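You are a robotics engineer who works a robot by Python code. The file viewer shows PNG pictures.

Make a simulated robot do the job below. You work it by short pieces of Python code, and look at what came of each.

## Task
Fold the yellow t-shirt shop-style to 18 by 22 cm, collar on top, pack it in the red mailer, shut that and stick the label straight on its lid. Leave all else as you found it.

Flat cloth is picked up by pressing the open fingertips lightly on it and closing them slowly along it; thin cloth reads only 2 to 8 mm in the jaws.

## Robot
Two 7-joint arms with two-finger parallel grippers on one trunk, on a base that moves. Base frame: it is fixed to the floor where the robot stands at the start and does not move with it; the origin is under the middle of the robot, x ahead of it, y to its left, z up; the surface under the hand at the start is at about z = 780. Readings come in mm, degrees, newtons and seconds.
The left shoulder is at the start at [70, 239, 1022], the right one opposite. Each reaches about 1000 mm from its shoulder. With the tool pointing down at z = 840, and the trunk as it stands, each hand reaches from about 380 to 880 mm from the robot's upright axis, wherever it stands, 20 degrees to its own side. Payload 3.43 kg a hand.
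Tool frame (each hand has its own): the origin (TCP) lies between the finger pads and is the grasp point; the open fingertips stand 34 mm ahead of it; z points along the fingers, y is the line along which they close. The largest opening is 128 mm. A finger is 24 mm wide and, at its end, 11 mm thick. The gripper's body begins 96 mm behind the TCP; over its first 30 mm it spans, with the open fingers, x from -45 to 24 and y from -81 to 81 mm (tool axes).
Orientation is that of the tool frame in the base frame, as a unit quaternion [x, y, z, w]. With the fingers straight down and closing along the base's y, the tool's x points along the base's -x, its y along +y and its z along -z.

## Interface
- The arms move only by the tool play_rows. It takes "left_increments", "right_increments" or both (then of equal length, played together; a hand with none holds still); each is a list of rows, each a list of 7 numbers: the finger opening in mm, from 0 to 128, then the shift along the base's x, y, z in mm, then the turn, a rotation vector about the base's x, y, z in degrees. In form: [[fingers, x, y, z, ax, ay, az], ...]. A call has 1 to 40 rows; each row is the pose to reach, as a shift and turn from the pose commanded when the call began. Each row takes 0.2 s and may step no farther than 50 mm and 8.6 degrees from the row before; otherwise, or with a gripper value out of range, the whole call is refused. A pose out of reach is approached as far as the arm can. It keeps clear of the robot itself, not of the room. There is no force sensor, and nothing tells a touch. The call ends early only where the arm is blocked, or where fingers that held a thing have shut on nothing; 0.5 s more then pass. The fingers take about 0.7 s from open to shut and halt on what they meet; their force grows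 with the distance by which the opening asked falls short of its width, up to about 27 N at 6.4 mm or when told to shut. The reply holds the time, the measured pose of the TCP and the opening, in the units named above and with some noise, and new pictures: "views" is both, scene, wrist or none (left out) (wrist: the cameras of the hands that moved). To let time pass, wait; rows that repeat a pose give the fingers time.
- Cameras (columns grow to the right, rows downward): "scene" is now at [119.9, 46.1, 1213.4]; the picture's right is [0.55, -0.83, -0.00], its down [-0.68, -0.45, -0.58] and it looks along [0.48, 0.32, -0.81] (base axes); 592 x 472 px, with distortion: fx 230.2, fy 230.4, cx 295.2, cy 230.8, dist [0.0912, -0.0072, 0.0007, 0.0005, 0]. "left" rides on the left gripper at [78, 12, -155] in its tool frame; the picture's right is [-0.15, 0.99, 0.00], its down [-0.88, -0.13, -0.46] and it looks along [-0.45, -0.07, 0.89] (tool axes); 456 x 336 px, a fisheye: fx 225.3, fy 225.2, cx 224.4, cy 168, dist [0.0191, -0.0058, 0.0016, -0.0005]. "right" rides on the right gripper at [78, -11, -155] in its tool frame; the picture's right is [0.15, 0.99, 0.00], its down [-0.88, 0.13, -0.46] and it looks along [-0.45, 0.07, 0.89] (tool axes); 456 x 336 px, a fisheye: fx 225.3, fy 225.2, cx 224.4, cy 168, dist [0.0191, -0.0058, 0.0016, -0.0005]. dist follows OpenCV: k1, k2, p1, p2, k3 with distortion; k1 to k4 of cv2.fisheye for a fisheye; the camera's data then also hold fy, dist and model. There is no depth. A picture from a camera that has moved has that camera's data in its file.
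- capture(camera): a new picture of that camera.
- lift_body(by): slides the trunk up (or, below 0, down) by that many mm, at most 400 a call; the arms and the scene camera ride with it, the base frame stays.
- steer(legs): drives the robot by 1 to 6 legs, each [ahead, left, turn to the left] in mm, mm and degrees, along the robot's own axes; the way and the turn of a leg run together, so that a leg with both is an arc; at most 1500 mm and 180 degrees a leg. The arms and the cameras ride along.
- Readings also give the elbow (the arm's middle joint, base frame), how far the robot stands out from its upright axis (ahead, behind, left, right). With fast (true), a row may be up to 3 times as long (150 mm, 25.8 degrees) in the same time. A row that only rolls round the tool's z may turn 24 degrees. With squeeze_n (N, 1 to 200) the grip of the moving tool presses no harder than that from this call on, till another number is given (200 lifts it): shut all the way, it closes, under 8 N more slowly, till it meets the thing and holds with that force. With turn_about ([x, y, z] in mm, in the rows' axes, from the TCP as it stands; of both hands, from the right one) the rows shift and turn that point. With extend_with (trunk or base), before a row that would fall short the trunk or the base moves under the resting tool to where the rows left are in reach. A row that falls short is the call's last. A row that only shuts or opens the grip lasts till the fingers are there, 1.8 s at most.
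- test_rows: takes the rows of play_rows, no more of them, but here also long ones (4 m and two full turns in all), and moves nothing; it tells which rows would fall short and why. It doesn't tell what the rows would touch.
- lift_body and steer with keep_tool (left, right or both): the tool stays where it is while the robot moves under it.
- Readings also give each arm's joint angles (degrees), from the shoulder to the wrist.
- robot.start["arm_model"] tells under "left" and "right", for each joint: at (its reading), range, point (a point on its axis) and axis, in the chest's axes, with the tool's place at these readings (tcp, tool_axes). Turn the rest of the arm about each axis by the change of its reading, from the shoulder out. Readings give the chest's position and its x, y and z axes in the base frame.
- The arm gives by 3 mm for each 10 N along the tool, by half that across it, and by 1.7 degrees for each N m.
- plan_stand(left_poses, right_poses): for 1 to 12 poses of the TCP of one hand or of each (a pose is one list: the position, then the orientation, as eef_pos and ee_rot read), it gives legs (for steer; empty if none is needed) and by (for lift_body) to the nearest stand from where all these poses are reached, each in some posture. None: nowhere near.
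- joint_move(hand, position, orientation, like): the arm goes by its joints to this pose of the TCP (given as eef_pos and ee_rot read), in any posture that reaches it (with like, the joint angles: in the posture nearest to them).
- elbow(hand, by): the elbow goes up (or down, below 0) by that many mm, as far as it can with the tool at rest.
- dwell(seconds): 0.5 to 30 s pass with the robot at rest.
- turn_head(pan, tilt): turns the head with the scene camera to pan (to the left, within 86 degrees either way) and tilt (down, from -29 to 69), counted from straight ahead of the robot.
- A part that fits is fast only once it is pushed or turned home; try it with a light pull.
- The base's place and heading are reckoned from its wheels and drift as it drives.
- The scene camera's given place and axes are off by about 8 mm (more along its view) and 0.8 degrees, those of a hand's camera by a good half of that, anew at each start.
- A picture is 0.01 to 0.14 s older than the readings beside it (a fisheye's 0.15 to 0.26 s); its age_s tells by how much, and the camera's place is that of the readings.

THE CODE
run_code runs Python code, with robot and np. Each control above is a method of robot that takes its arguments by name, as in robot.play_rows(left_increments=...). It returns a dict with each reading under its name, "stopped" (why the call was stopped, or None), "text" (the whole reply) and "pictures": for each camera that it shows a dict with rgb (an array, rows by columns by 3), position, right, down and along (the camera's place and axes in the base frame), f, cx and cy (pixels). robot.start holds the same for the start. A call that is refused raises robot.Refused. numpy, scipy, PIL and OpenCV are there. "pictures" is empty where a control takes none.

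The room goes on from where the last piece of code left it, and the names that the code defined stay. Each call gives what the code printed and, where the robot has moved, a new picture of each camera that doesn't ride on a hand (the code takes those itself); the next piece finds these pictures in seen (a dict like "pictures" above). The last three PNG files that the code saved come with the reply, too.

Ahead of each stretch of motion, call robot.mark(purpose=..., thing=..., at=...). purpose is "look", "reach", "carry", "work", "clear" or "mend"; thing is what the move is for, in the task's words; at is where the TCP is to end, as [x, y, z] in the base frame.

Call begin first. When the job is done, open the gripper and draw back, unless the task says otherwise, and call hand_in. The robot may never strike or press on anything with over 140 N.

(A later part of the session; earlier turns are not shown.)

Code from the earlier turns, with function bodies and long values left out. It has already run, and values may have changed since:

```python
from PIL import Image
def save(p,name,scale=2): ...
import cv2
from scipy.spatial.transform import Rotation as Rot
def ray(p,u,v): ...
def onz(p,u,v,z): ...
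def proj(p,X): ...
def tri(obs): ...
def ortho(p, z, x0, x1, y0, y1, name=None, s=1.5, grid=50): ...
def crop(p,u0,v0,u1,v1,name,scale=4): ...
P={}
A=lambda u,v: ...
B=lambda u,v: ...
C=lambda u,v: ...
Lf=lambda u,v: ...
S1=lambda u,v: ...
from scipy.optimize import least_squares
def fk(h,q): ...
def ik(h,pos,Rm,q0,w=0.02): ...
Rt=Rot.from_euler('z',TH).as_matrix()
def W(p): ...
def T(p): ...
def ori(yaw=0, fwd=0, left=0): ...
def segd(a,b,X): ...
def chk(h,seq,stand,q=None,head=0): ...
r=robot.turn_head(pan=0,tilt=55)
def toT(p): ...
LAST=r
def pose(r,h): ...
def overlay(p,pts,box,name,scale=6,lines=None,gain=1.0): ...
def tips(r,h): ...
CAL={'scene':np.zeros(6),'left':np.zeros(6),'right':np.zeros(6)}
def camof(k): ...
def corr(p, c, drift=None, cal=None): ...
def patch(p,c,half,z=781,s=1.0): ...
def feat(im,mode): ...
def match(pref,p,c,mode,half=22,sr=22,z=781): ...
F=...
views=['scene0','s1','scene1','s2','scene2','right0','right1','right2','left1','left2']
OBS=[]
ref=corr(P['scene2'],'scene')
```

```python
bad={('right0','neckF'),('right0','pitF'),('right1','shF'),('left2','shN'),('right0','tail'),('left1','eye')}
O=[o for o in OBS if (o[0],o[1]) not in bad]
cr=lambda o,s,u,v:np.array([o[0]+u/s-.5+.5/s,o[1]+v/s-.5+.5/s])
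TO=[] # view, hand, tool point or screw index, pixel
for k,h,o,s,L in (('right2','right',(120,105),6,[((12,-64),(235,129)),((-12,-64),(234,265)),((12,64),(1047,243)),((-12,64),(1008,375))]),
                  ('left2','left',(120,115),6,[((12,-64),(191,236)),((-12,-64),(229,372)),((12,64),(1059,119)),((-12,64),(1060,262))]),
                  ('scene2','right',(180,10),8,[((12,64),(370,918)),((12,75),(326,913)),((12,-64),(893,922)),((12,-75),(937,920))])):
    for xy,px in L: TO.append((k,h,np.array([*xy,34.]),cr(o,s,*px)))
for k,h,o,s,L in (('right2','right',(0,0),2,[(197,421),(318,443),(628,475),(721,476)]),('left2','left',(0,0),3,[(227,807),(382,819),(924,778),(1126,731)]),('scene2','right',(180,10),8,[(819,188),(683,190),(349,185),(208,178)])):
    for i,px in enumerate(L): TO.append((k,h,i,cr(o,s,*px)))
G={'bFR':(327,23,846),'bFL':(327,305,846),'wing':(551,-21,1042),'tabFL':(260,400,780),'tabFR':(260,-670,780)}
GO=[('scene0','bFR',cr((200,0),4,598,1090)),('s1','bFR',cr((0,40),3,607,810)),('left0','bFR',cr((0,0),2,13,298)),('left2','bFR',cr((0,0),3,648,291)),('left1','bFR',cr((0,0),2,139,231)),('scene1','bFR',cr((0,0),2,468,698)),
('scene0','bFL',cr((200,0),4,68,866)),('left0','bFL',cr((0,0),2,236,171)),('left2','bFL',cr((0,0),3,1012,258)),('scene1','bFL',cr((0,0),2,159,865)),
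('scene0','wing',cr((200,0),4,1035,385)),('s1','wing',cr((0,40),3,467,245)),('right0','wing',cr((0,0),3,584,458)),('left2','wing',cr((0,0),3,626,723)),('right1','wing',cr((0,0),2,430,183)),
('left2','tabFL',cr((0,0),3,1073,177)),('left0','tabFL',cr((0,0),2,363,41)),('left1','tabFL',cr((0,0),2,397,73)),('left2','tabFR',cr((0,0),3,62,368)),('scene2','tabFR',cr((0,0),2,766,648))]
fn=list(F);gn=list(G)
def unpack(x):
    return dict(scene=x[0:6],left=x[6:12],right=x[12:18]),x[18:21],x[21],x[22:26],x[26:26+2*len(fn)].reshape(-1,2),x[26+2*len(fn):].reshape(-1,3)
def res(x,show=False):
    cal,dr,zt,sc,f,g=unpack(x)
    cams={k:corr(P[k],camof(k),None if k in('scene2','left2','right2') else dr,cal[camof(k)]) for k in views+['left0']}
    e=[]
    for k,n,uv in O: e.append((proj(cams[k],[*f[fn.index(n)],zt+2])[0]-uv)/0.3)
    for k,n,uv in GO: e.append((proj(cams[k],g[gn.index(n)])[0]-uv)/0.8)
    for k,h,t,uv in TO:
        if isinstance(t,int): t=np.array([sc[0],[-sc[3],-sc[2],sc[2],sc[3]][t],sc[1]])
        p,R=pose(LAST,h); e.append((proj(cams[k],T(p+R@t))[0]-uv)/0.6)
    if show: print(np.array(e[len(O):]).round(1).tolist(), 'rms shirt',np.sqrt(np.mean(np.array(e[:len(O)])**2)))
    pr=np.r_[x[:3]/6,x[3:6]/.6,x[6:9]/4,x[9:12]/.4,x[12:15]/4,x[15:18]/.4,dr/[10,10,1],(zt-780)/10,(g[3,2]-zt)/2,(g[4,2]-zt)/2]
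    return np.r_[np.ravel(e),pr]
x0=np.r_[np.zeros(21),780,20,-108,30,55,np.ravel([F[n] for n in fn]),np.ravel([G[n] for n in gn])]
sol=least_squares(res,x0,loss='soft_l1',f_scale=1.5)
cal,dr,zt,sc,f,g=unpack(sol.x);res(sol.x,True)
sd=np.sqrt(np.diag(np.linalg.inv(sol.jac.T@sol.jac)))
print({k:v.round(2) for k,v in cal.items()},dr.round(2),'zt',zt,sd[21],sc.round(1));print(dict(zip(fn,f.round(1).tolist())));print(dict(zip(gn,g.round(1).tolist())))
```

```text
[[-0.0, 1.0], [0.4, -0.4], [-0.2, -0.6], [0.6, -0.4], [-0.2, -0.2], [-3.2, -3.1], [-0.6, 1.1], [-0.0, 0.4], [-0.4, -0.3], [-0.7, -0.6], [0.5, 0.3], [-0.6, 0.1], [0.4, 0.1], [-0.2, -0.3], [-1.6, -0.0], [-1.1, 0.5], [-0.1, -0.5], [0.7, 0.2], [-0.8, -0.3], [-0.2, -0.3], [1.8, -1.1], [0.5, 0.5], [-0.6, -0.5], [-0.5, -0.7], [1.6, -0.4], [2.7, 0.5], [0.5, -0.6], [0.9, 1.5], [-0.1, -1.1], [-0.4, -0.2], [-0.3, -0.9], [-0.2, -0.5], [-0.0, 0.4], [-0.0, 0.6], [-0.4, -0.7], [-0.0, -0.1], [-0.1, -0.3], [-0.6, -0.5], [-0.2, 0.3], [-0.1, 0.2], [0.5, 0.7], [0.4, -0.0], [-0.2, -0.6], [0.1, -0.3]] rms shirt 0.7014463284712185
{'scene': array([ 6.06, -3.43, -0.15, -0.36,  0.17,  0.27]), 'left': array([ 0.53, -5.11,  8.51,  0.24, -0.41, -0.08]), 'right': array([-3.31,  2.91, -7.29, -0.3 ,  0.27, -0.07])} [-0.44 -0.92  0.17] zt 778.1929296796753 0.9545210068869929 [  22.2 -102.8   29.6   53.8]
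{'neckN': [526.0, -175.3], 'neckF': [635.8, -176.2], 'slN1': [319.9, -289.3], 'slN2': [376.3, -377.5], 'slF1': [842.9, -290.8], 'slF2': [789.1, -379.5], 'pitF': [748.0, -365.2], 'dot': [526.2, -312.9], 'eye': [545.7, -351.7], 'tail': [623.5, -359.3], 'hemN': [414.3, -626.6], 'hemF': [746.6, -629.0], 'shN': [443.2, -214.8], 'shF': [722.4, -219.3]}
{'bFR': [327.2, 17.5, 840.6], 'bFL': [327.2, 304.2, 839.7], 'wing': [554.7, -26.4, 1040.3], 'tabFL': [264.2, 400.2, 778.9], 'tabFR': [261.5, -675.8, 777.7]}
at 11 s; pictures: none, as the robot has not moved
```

```python
CAL.update(cal); ZT=778.2
from scipy.spatial.transform import Slerp
from scipy.interpolate import PchipInterpolator
CMD={}
def sync(r,hs=('left','right')):
    for h in hs:
        p,R=pose(r,h); CMD[h]=[T(p),Rt.T@R,r[h+'_grip_width']]
sync(LAST)
def tipof(h): return CMD[h][0]+34*CMD[h][1][:,2]
def path(h,wps,start=None):
    # wps: (n rows, fingertip position, R or None, opening or None); smooth through them
    p0,R0_,g0=start or CMD[h]
    ts=[0];ps=[p0+34*R0_[:,2]];Rs=[R0_];gs=[g0]
    for n,p,R,g in wps:
        ts.append(ts[-1]+n);ps.append(ps[-1] if p is None else np.array(p,float));Rs.append(Rs[-1] if R is None else R);gs.append(gs[-1] if g is None else g)
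    t=np.arange(1,ts[-1]+1)
    pp=PchipInterpolator(ts,np.array(ps))(t); RR=Slerp(ts,Rot.from_matrix(np.array(Rs)))(t).as_matrix(); gg=np.interp(t,ts,gs)
    return [(pp[i]-34*RR[i][:,2],RR[i],float(gg[i])) for i in range(len(t))]
def torows(h,seq):
    p0,R0_,_=CMD[h]
    return [[round(g,1),*(Rt@(p-p0)).round(2).tolist(),*(Rt@np.degrees(Rot.from_matrix(R@R0_.T).as_rotvec())).round(3).tolist()] for p,R,g in seq]
def state(r):
    for h in('left','right'):
        p,R=pose(r,h);tp=T(p+34*R[:,2])
        print(h[0],'tip',tp.round(1),'err',(tp-tipof(h)).round(1),'rot',np.degrees(Rot.from_matrix(Rt.T@R@CMD[h][1].T).as_rotvec()).round(1),'w',r[h+'_grip_width'],'q',np.round(r[h+'_joint angles']).astype(int).tolist(),'elb',T(r[h+'_elbow']).round(0))
    print('t',r['t'],'stopped',r['stopped'],'chest',T(r['chest position']).round(0))
def play(L=None,R=None,test=False,raw=False,**kw):
    global LAST
    seqs={h:(s if raw else path(h,s)) for h,s in(('left',L),('right',R)) if s is not None}
    n=max(len(s) for s in seqs.values())
    for s in seqs.values(): s+= [s[-1]]*(n-len(s))
    a={h+'_increments':torows(h,s) for h,s in seqs.items()}
    if test:
        for h,s in seqs.items():
            ss=[CMD[h]]+s
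            print(h,'max step %.1f mm %.1f deg'%(max(np.linalg.norm(ss[i+1][0]-ss[i][0]) for i in range(n)),max(np.degrees(Rot.from_matrix(ss[i+1][1]@ss[i][1].T).magnitude()) for i in range(n))),n,'rows')
        r=robot.test_rows(**a);print(r['text']);return r
    r=robot.play_rows(**a,views='none',**kw)
    for h,s in seqs.items(): CMD[h]=list(s[-1])
    LAST=r
    if r['stopped']: print('STOPPED',r['text'])
    state(r);return r
def snap(tag,cs=('scene','left','right')):
    out=[]
    for c in cs:
        P[c+tag]=robot.capture(camera=c)['pictures'][c]; out.append(corr(P[c+tag],c))
    return out
play(L=[(7,[560,-200,1100],ori(-50),80),(6,[669,-211,860],ori(-90),40)],R=[(7,[630,-570,1020],ori(-50),80),(6,[669,-613,860],ori(-90),40)],test=True)
q0=np.array(LAST['left_joint angles']);st=T(LAST['chest position'])
Rh=Rt.T@np.array(LAST['chest axes']).T
for tgt in([600,-211,1130],[669,-211,960]):
  q1,e=ik('left',Rh.T@(np.array(tgt)-st),Rh.T@ori(-90),np.array([76,29,-102,67,86,-69,-50.]));print(q1.round(),e)
  for s in np.linspace(0,1,7):
    p,R,pts=fk('left',q0+(q1-q0)*s);print((Rh@p+st).round(),(Rh@R)[:,2].round(2),(Rh@pts[3]+st).round())
```

```text
left max step 63.8 mm 7.2 deg 13 rows
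right max step 47.0 mm 7.2 deg 13 rows
left hand would fall short: row 10, 11, 12, 13 (row 10: joint 1, 2 at its end (1 is at the shoulder); short by 5.0 mm and 1.0 degrees; another posture of the arm reaches the last pose; with extend_with the robot looks for a place from which the rows are in reach)
[104.  38. -94.  94. 102. -94. -35.] 0.004727784955724577
[ 329.   35. 1202.] [ 0.  0. -1.] [  51.  216. 1370.]
[ 354.   44. 1156.] [ 0.03 -0.2  -0.98] [  56.  231. 1287.]
[ 400.   16. 1112.] [ 0.02 -0.36 -0.93] [ 103.  227. 1219.]
[ 457.  -42. 1086.] [-0.03 -0.43 -0.9 ] [ 180.  204. 1185.]
[ 512. -113. 1081.] [-0.08 -0.39 -0.92] [ 266.  164. 1196.]
[ 558. -176. 1096.] [-0.08 -0.24 -0.97] [ 340.  110. 1250.]
[ 600. -211. 1130.] [-0.  0. -1.] [ 383.   47. 1337.]
[ 90.  33. -99.  80.  92. -81. -43.] 0.0024582247832035157
[ 329.   35. 1202.] [ 0.  0. -1.] [  51.  216. 1370.]
[ 368.   51. 1137.] [ 0.03 -0.22 -0.97] [  60.  231. 1279.]
[ 425.   28. 1066.] [ 0.02 -0.39 -0.92] [ 109.  224. 1201.]
[ 489.  -33. 1005.] [-0.03 -0.46 -0.89] [ 186.  195. 1153.]
[ 551. -111.  964.] [-0.09 -0.42 -0.9 ] [ 275.  147. 1145.]
[ 607. -178.  947.] [-0.1  -0.26 -0.96] [ 358.   83. 1179.]
[ 669. -211.  960.] [-0.  0. -1.] [ 417.    9. 1245.]
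at 11 s; pictures: scene
```

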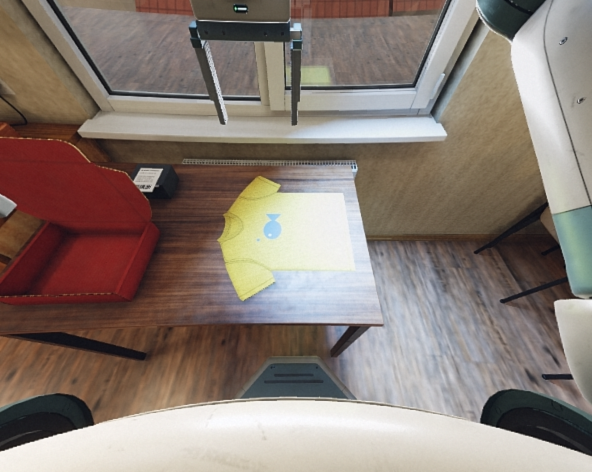

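```python
robot.mark(purpose="reach",thing="yellow t-shirt, hem end of the far fold line",at=W([669,-613,812]).round().tolist())
play(R=[(7,[635,-570,1020],ori(-50),80),(7,[669,-613,840],ori(-90),40)])
robot.mark(purpose="reach",thing="yellow t-shirt, shoulder end of the far fold line",at=W([669,-211,812]).round().tolist())
def jmove(h,tcp,Rm,like):
    global LAST
    r=robot.joint_move(hand=h,position=W(tcp).tolist(),orientation=Rot.from_matrix(Rt@Rm).as_quat().tolist(),like=like)
    CMD[h][0]=np.array(tcp,float);CMD[h][1]=Rm;LAST=r;state(r);return r
jmove('left',[610,-225,1165],ori(-90),[104,38,-94,94,102,-94,-35])
play(L=[(5,[650,-215,970],None,70),(5,[669,-211,840],None,40)])
s,l,rr=snap('3')
save(l,'l.png');save(rr,'r.png')
ortho(l,ZT+2,560,780,-330,-110,'o1.png',s=3,grid=20)
```

```text
l tip [ 332.2   36.7 1165.7] err [ 0.  -0.1 -0. ] rot [0.  0.1 0. ] w 128.0 q [9, 104, 14, 126, 115, -99, 39] elb [  50.  215. 1369.]
r tip [ 667.7 -614.2  841. ] err [-1.3 -1.2  1. ] rot [-0.2 -0.2 -0.1] w 40.0 q [85, 28, -103, 78, -91, 74, -39] elb [ 434. -845. 1208.]
t 15.1 stopped None chest [ -26. -436. 1250.]
l tip [ 609.8 -224.7 1130.8] err [-0.2  0.3 -0.2] rot [ 0.1  0.1 -0. ] w 128.0 q [105, 36, -90, 91, 102, -99, -34] elb [ 390.   31. 1346.]
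r tip [ 667.6 -615.1  841.1] err [-1.4 -2.1  1.1] rot [-0.1 -0.1 -0.1] w 40.0 q [85, 28, -103, 78, -92, 74, -39] elb [ 434. -846. 1210.]
t 21.0 stopped None chest [ -24. -437. 1250.]
l tip [ 669.  -211.6  839.9] err [ 0.  -0.6 -0.1] rot [ 0.2 -0.  -0.1] w 40.0 q [82, 32, -98, 78, 86, -77, -44] elb [ 415.    2. 1194.]
r tip [ 667.8 -615.   840.7] err [-1.2 -2.   0.7] rot [-0.1 -0.1 -0.1] w 40.0 q [85, 28, -103, 78, -92, 74, -39] elb [ 434. -846. 1209.]
t 23.5 stopped None chest [ -23. -437. 1250.]
at 23 s; pictures: scene, l.png, r.png, o1.png
```

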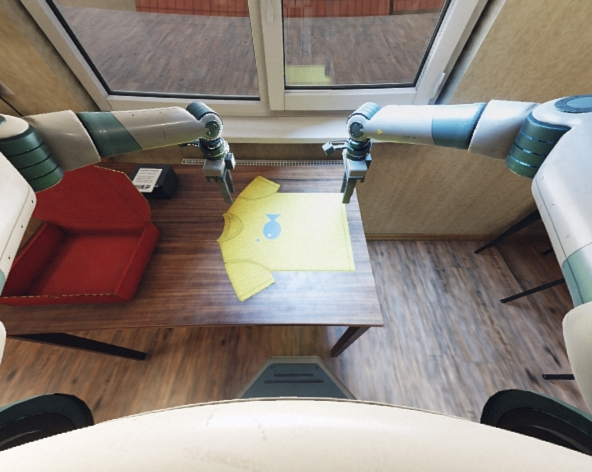

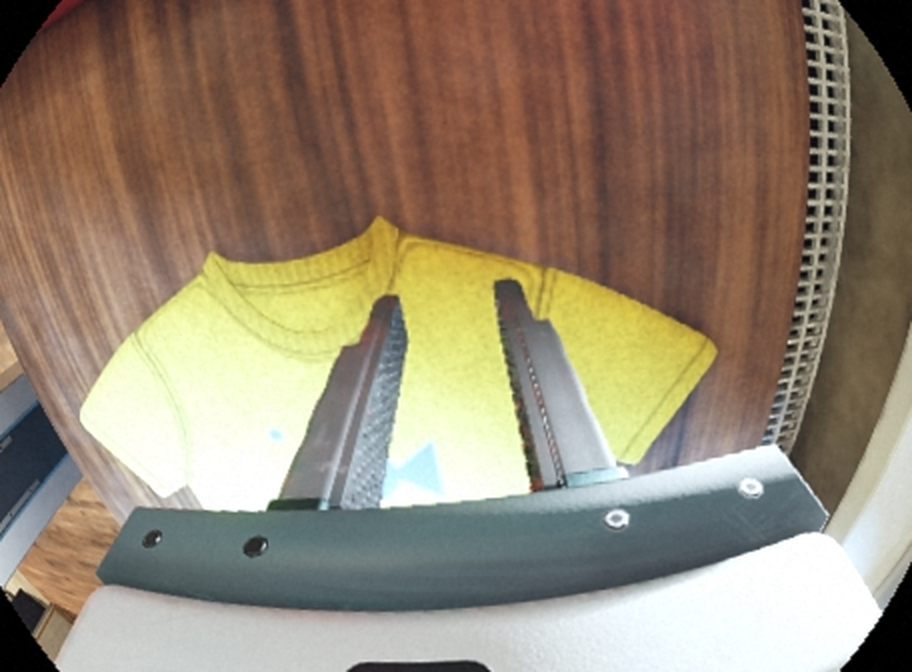

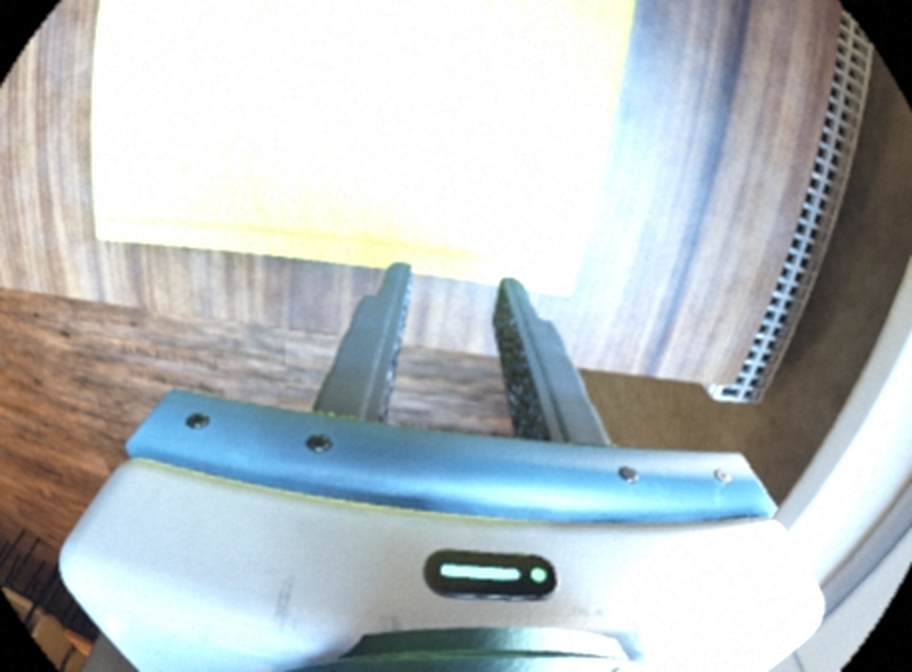

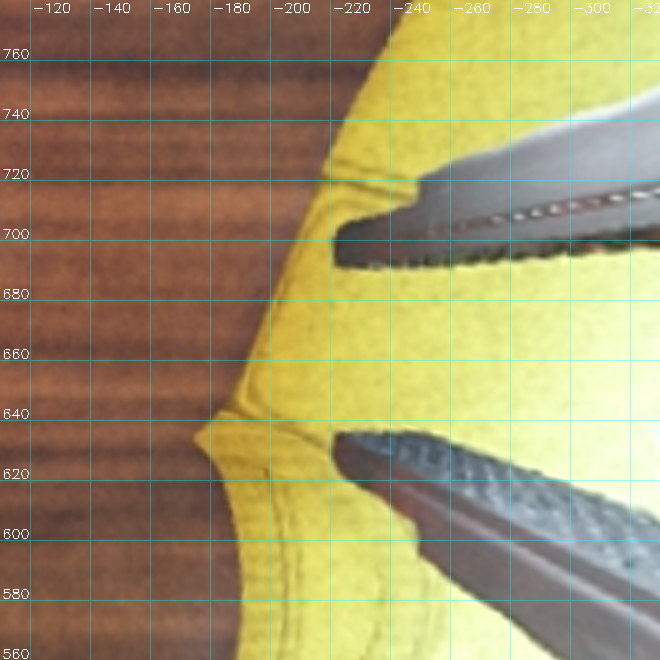

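```python
play(L=[(3,[669,-218,790],None,40),(3,[669,-218,777.5],None,40)],R=[(3,[670,-611,790],None,40),(3,[670,-611,777.0],None,40)])
s,l,rr=snap('4')
crop(l,140,100,320,220,'l.png',5);crop(rr,140,90,320,210,'r.png',5)
```

```text
l tip [ 668.7 -217.9  782.5] err [-0.3  0.1  5. ] rot [ 0.2 -0.2 -0.1] w 40.0 q [77, 29, -98, 73, 83, -73, -45] elb [ 416.  -14. 1158.]
r tip [ 668.3 -612.9  781.9] err [-1.7 -1.9  4.9] rot [-0.2 -0.2 -0. ] w 40.0 q [80, 26, -104, 73, -94, 70, -40] elb [ 435. -831. 1173.]
t 24.9 stopped None chest [ -26. -437. 1250.]
at 25 s; pictures: scene, l.png, r.png
```

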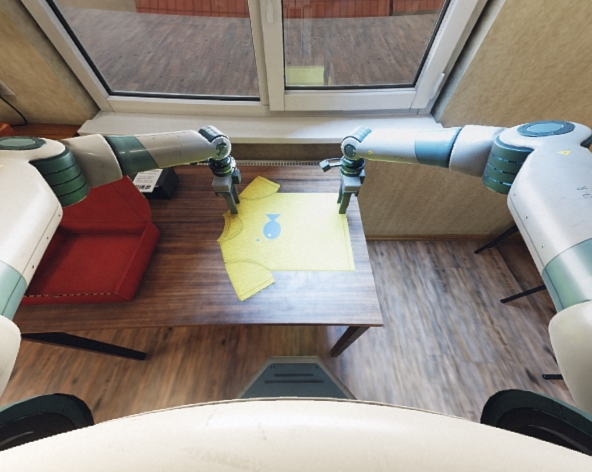

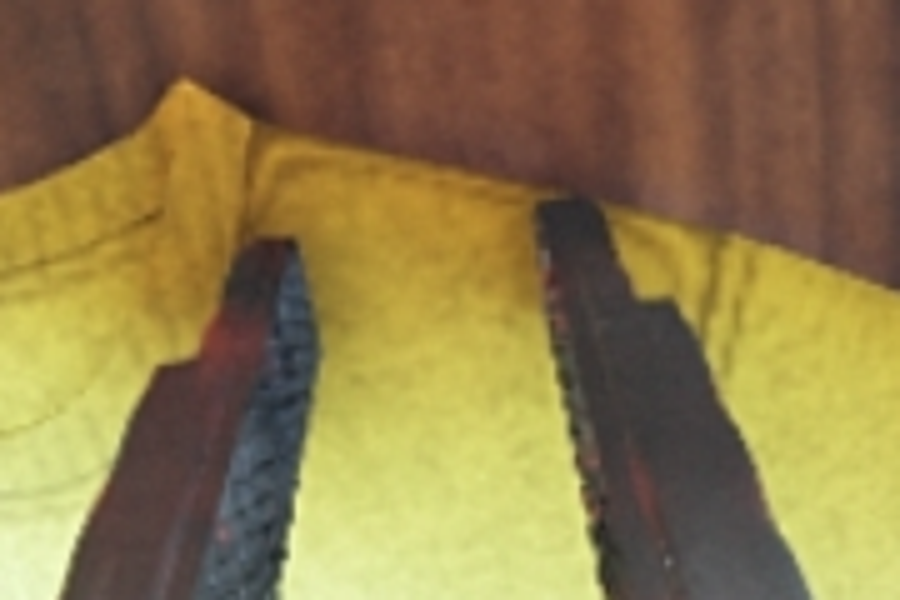

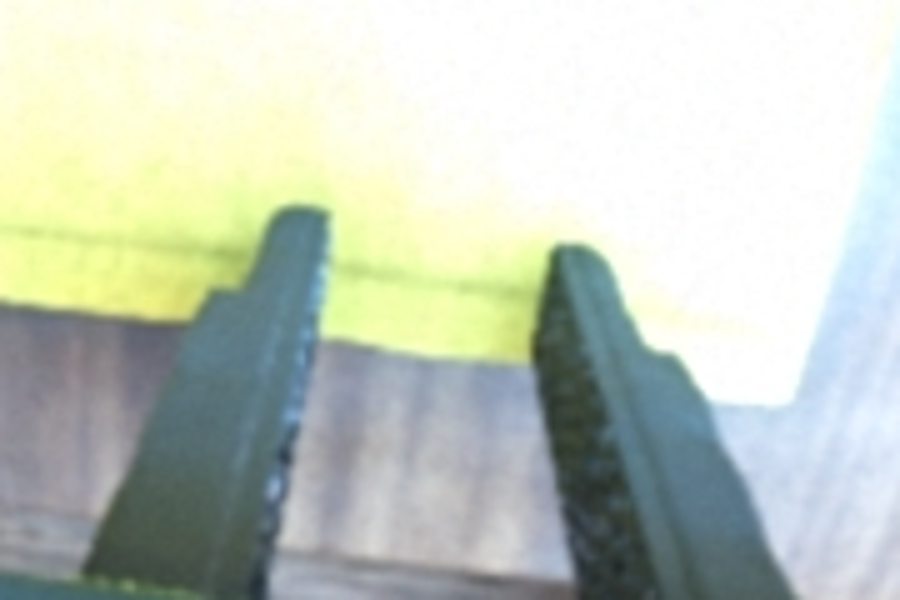

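```python
robot.mark(purpose="work",thing="yellow t-shirt, pinch the far fold line",at=W([669,-218,814]).round().tolist())
play(L=[(1,[669,-218,780],None,37),(7,None,None,0)],R=[(1,[670,-611,779.3],None,37),(7,None,None,0)])
s,l,rr=snap('5')
crop(l,140,100,320,220,'l.png',5);crop(rr,140,90,320,210,'r.png',5)
ortho(s,782,250,950,-750,50,'o.png',s=1.2)
```

```text
l tip [ 668.8 -218.7  782.6] err [-0.2 -0.7  2.6] rot [-0.2  0.  -0.1] w 4.3 q [77, 29, -98, 73, 83, -73, -45] elb [ 416.  -13. 1158.]
r tip [ 668.8 -612.5  782. ] err [-1.2 -1.5  2.7] rot [-0.3 -0.2  0.1] w 5.0 q [80, 26, -104, 73, -94, 70, -40] elb [ 435. -831. 1174.]
t 31.4 stopped None chest [ -25. -437. 1250.]
at 32 s; pictures: scene, l.png, r.png, o.png
```

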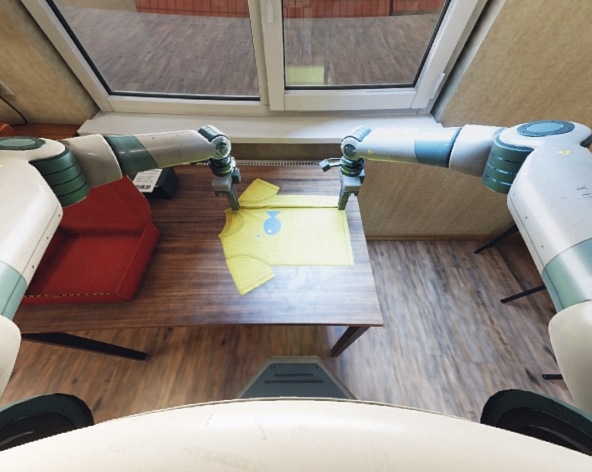

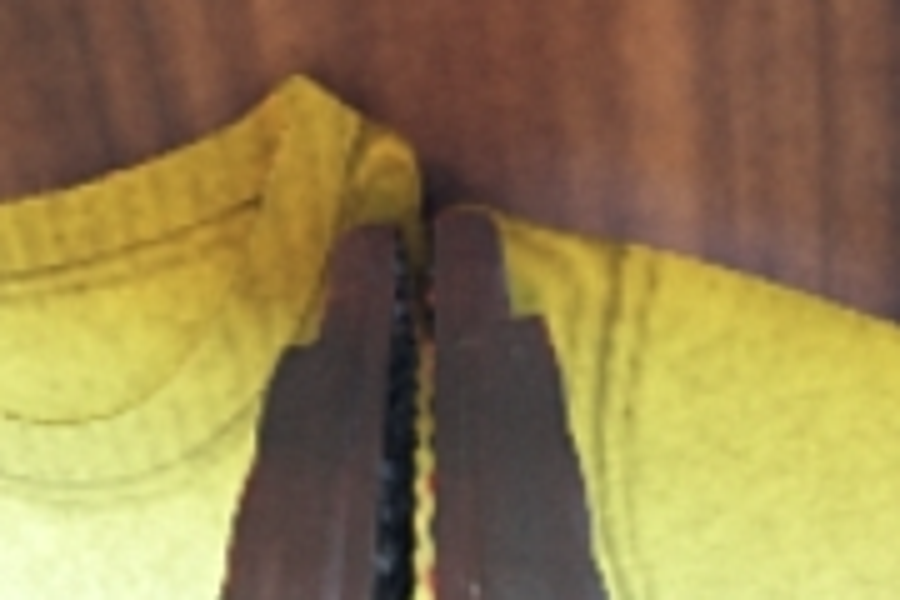

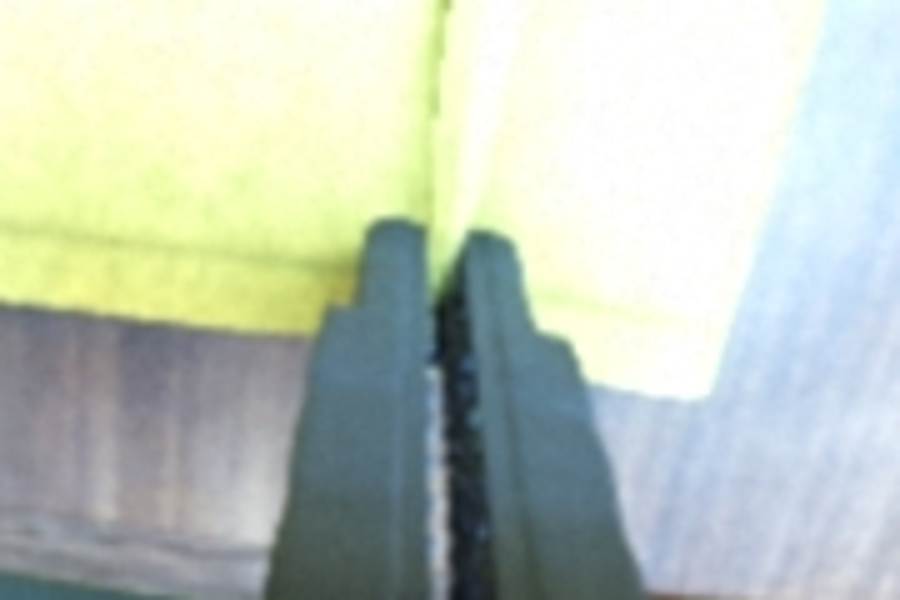

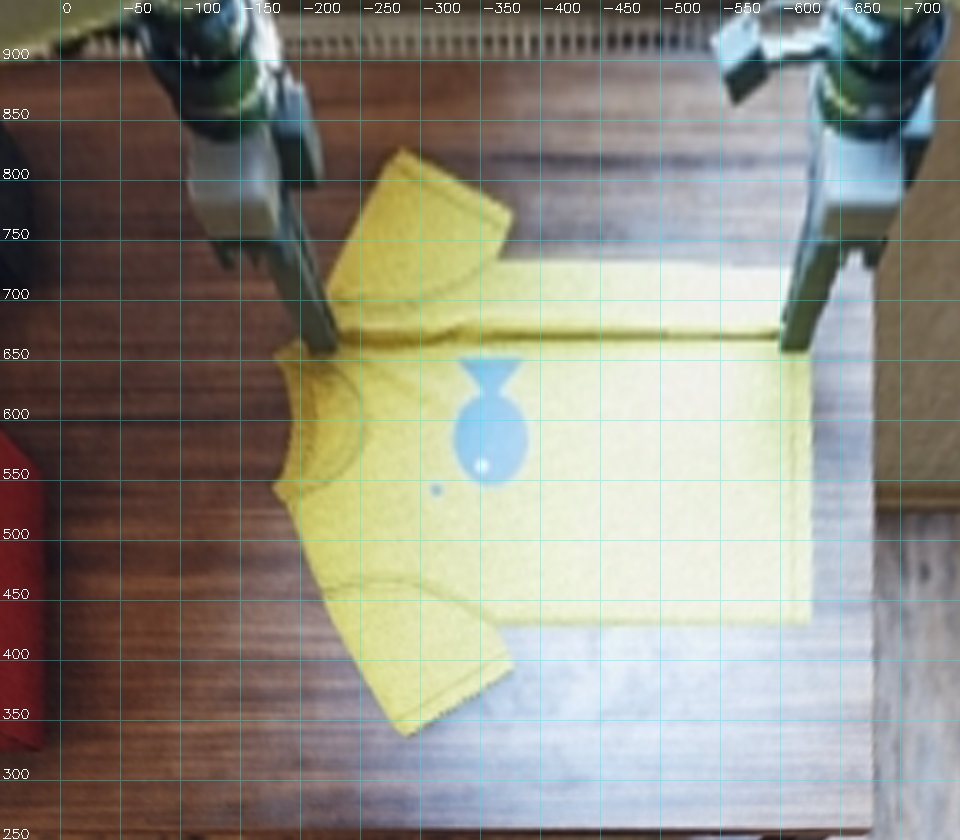

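```python
robot.mark(purpose="work",thing="yellow t-shirt, lift by the fold line to turn it face down",at=W([800,-218,1175]).round().tolist())
Lw=[(3,[672,-217,815],ori(-90,2),0),(6,[735,-217,980],ori(-90,16),0),(6,[808,-217,1125],ori(-90,28),0),(3,[815,-217,1145],ori(-90,30),0)]
Rw=[(n,[p[0]+1,-612,p[2]],R,g) for n,p,R,g in Lw]
play(L=Lw,R=Rw,test=True)
play(L=Lw,R=Rw)
s,l,rr=snap('6')
save(l,'l.png');save(rr,'r.png');crop(s,150,20,450,280,'s.png',4)
```

```text
left max step 33.3 mm 2.3 deg 18 rows
right max step 33.2 mm 2.3 deg 18 rows
every row is in reach
l tip [ 815.1 -217.2 1144.8] err [ 0.1 -0.2 -0.2] rot [-0.2  0.2  0. ] w 4.0 q [102, 30, -90, 75, 77, -77, -44] elb [ 415.   -6. 1330.]
r tip [ 814.7 -613.5 1145.4] err [-1.3 -1.5  0.4] rot [-0.1  0.2  0.2] w 4.7 q [106, 27, -97, 75, -100, 74, -40] elb [ 425. -841. 1353.]
t 36.1 stopped None chest [ -23. -437. 1250.]
at 36 s; pictures: scene, l.png, r.png, s.png
```

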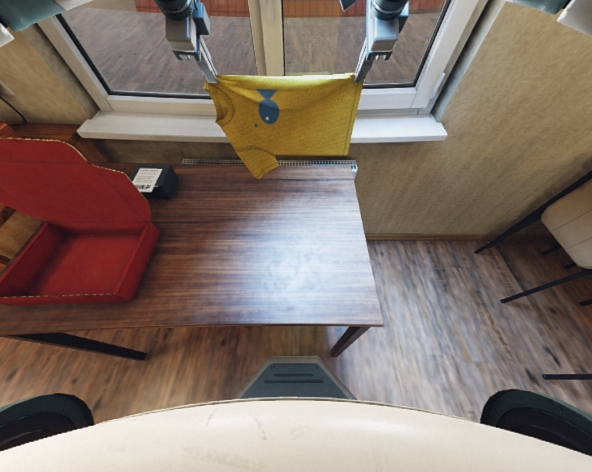

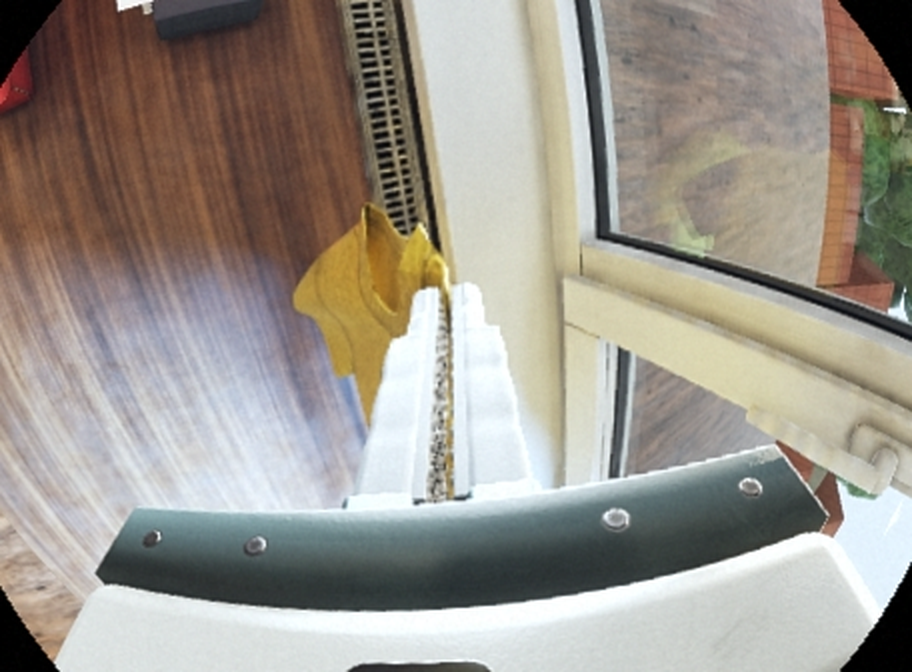

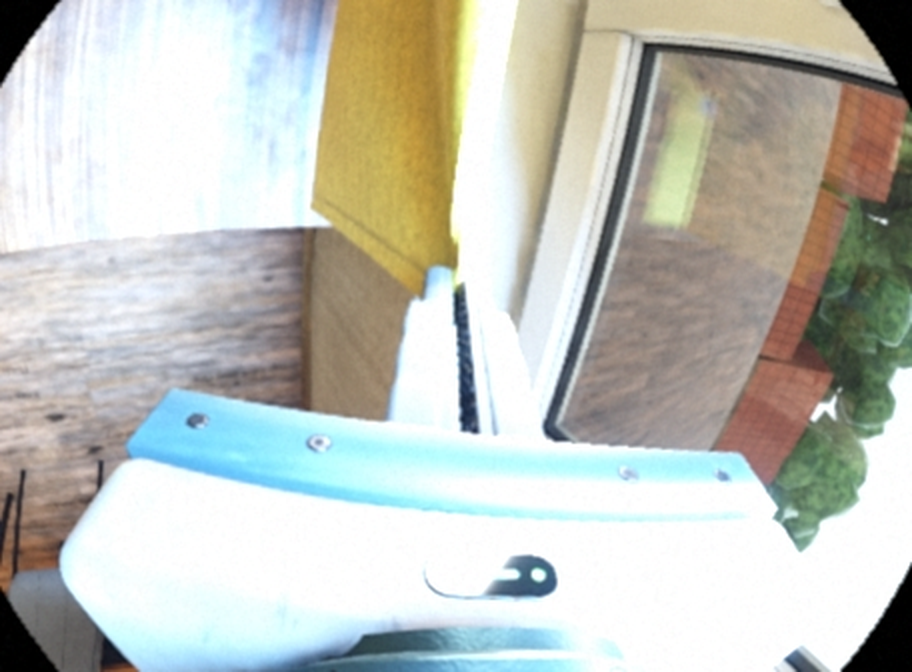

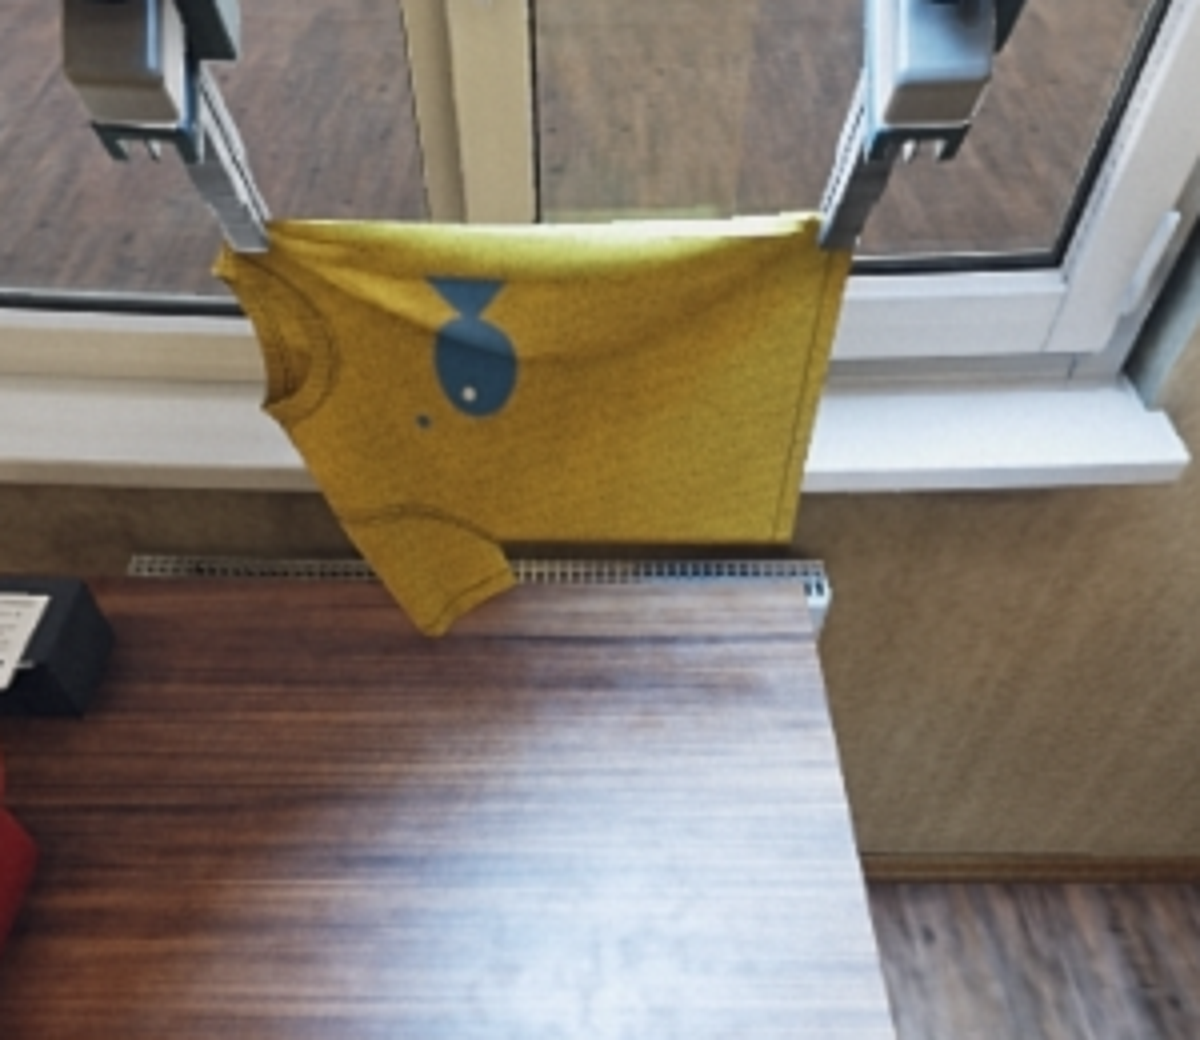

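```python
print(tri([(s,258.4,178.4),(l,337/2,375/2)]),onz(s,258.4,178.4,800), tri([(s,150+792/4,20+542/4),(rr,311/2,207/2)]))
robot.mark(purpose="work",thing="yellow t-shirt, lay it face down with the first side folded in",at=W([455,-217,825]).round().tolist())
Lw=[(3,[785,-217,1120],ori(-90,30),0),(7,[645,-217,982],ori(-90,34),0),(6,[525,-217,856],ori(-90,39),0),(4,[475,-217,799],ori(-90,42),0)]
Rw=[(n,[p[0]+1,-612,p[2]],R,g) for n,p,R,g in Lw]
t=play(L=Lw,R=Rw,test=True)
if 'every row' in t['text']:
    play(L=Lw,R=Rw)
    s,l,rr=snap('7')
    save(l,'l.png');save(rr,'r.png');ortho(s,783,250,950,-750,50,'o.png',s=1.5)
```

```text
(array([ 772.8, -335.3,  868.5]), [42.5, 42.5]) [ 801.73142378 -294.79726977  800.        ] (array([ 806. , -629.3,  903.8]), [1.7, 1.7])
left max step 32.1 mm 0.8 deg 20 rows
right max step 32.1 mm 0.8 deg 20 rows
right hand would fall short: row 19, 20 (row 19: joint 3, 5 at its end (1 is at the shoulder); short by 18.0 mm and 1.0 degrees; another posture of the arm reaches the last pose; with extend_with the robot looks for a place from which the rows are in reach)
at 36 s; pictures: scene
```

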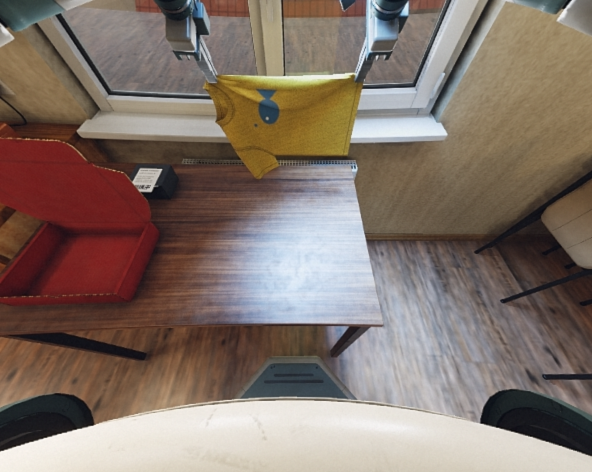

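```python
for tl in (35,30,25):
    Lw=[(3,[785,-217,1120],ori(-90,30),0),(7,[645,-217,982],ori(-90,tl),0),(6,[525,-217,856],ori(-90,tl),0),(4,[472,-217,797],ori(-90,tl),0)]
    Rw=[(n,[p[0]+1,-612,p[2]],R,g) for n,p,R,g in Lw]
    t=play(L=Lw,R=Rw,test=True)
    if 'every row' in t['text']: break
print(tl)
if 'every row' in t['text']:
    play(L=Lw,R=Rw)
    s,l,rr=snap('7')
    save(l,'l.png');save(rr,'r.png');ortho(s,783,250,950,-750,50,'o.png',s=1.5)
```

```text
left max step 32.1 mm 0.7 deg 20 rows
right max step 32.1 mm 0.7 deg 20 rows
every row is in reach
35
l tip [ 471.6 -216.7  796.8] err [-0.4  0.3 -0.2] rot [-0.1  0.   0.1] w 4.0 q [66, 49, -110, 136, 15, -82, 11] elb [ 309.  108. 1115.]
r tip [ 470.6 -612.9  797.9] err [-2.4 -0.9  0.9] rot [-0.3  0.2  0. ] w 4.7 q [72, 40, -118, 135, -162, 86, 20] elb [ 369. -927. 1130.]
t 41.1 stopped None chest [ -26. -437. 1250.]
at 41 s; pictures: scene, l.png, r.png, o.png
```

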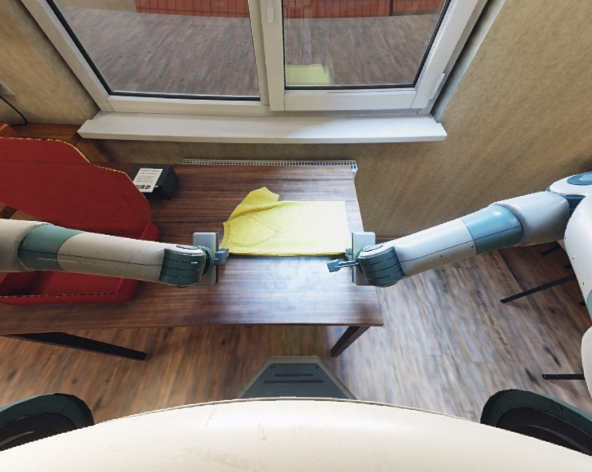

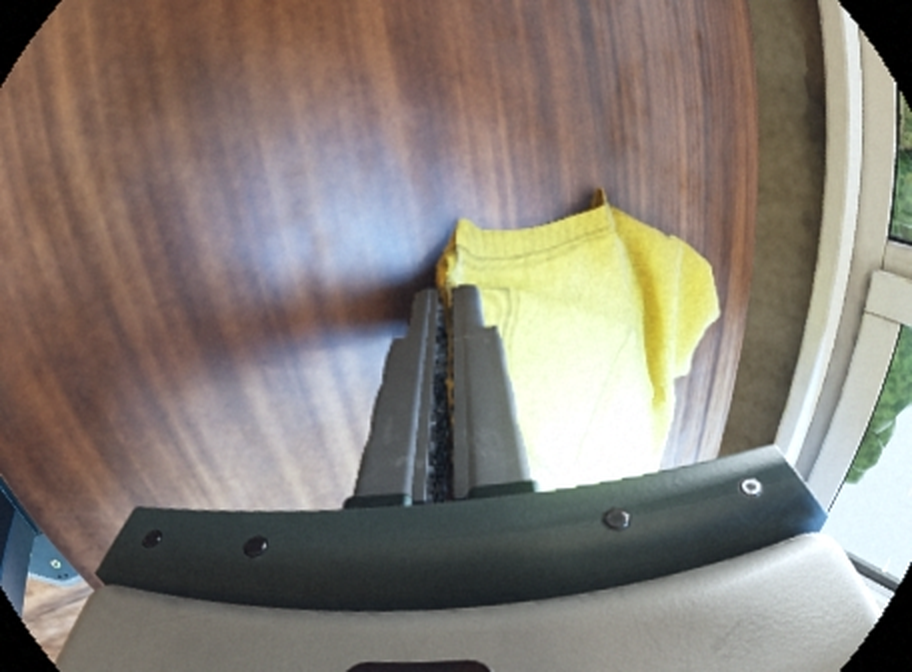

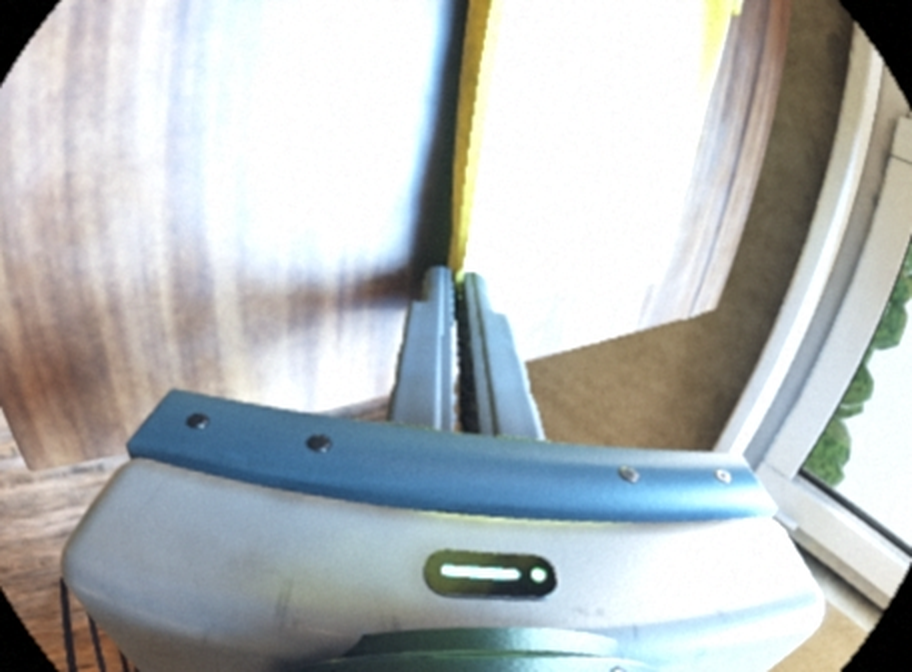

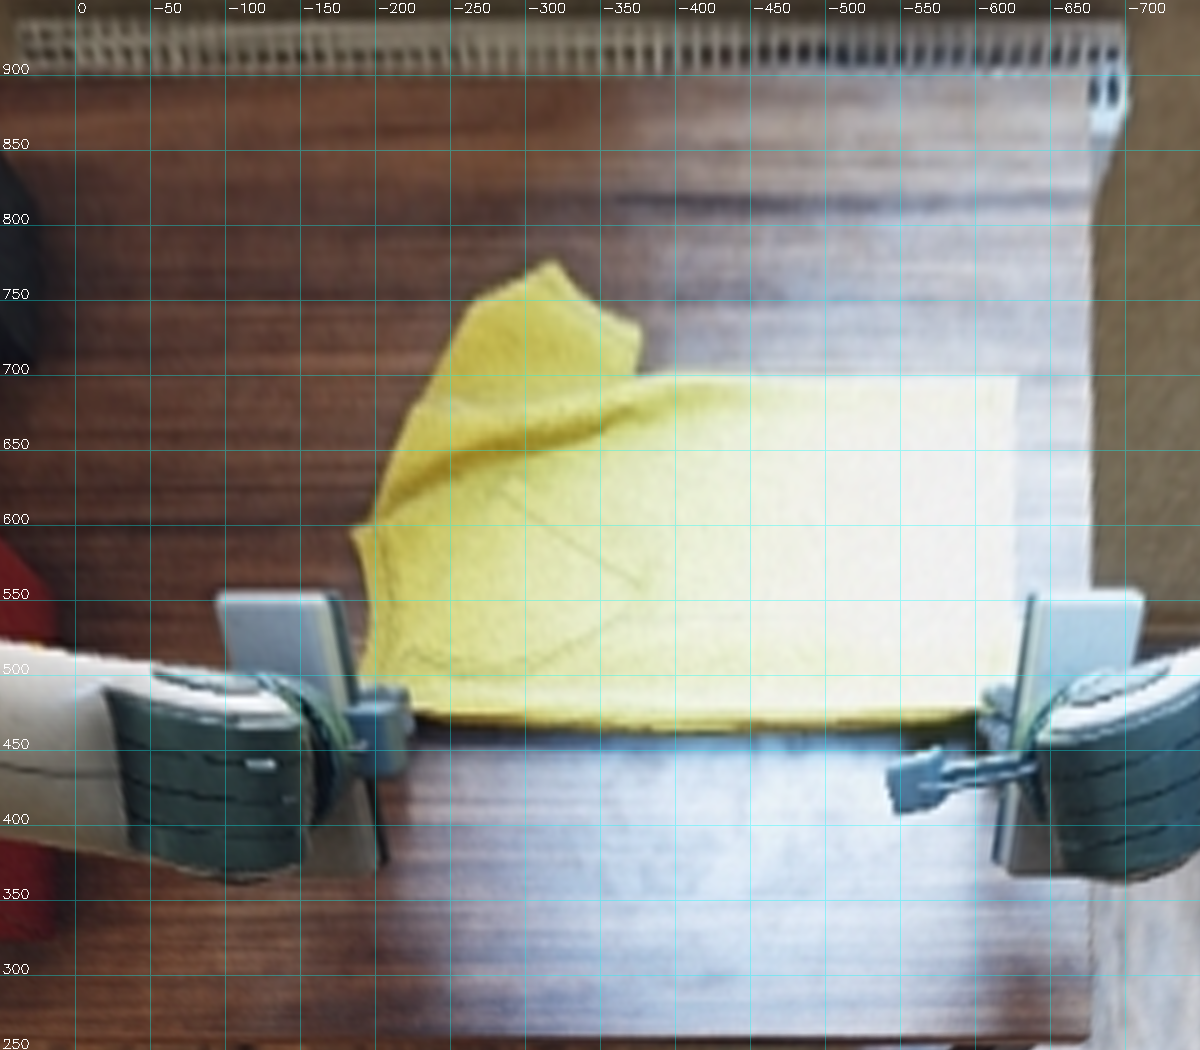

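```python
robot.mark(purpose="clear",thing="yellow t-shirt",at=W([440,-217,860]).round().tolist())
play(L=[(1,None,None,22),(3,[458,-217,822],None,24)],R=[(1,None,None,22),(3,[461,-612,822],None,24)])
robot.mark(purpose="reach",thing="yellow t-shirt, far cuff and far hem corner",at=W([756,-316,815]).round().tolist())
Lw=[(3,[510,-230,880],ori(-90,27),30),(7,[750,-312,860],ori(-90,0),30)]
Rw=[(3,[500,-612,880],ori(-90,27),30),(7,[680,-612,860],ori(-90,0),30)]
t=play(L=Lw,R=Rw,test=True)
if 'every row' in t['text']:
    play(L=Lw,R=Rw)
s,l,rr=snap('8')
save(l,'l.png');save(rr,'r.png');ortho(s,783,350,850,-700,-100,'o.png',s=2)
```

```text
l tip [ 457.6 -216.8  821.8] err [-0.4  0.2 -0.2] rot [-0.1  0.   0.1] w 25.1 q [68, 50, -110, 140, 17, -85, 12] elb [ 311.  111. 1127.]
r tip [ 459.4 -613.1  822.5] err [-1.6 -1.1  0.5] rot [-0.3 -0.1  0.1] w 24.5 q [74, 40, -117, 140, -161, 89, 21] elb [ 370. -930. 1139.]
t 43.7 stopped None chest [ -26. -437. 1250.]
left max step 50.1 mm 3.9 deg 10 rows
right max step 36.4 mm 3.9 deg 10 rows
every row is in reach
l tip [ 750.2 -311.4  859.9] err [ 0.2  0.6 -0.1] rot [-0.1 -0.1  0.1] w 31.0 q [82, 12, -94, 49, 88, -80, -53] elb [ 459. -136. 1191.]
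r tip [ 678.6 -614.   860. ] err [-1.4 -2.   0. ] rot [ 0.1 -0.1  0.2] w 29.8 q [87, 27, -104, 76, -89, 74, -40] elb [ 438. -840. 1223.]
t 47.2 stopped None chest [ -23. -438. 1251.]
at 47 s; pictures: scene, l.png, r.png, o.png
```

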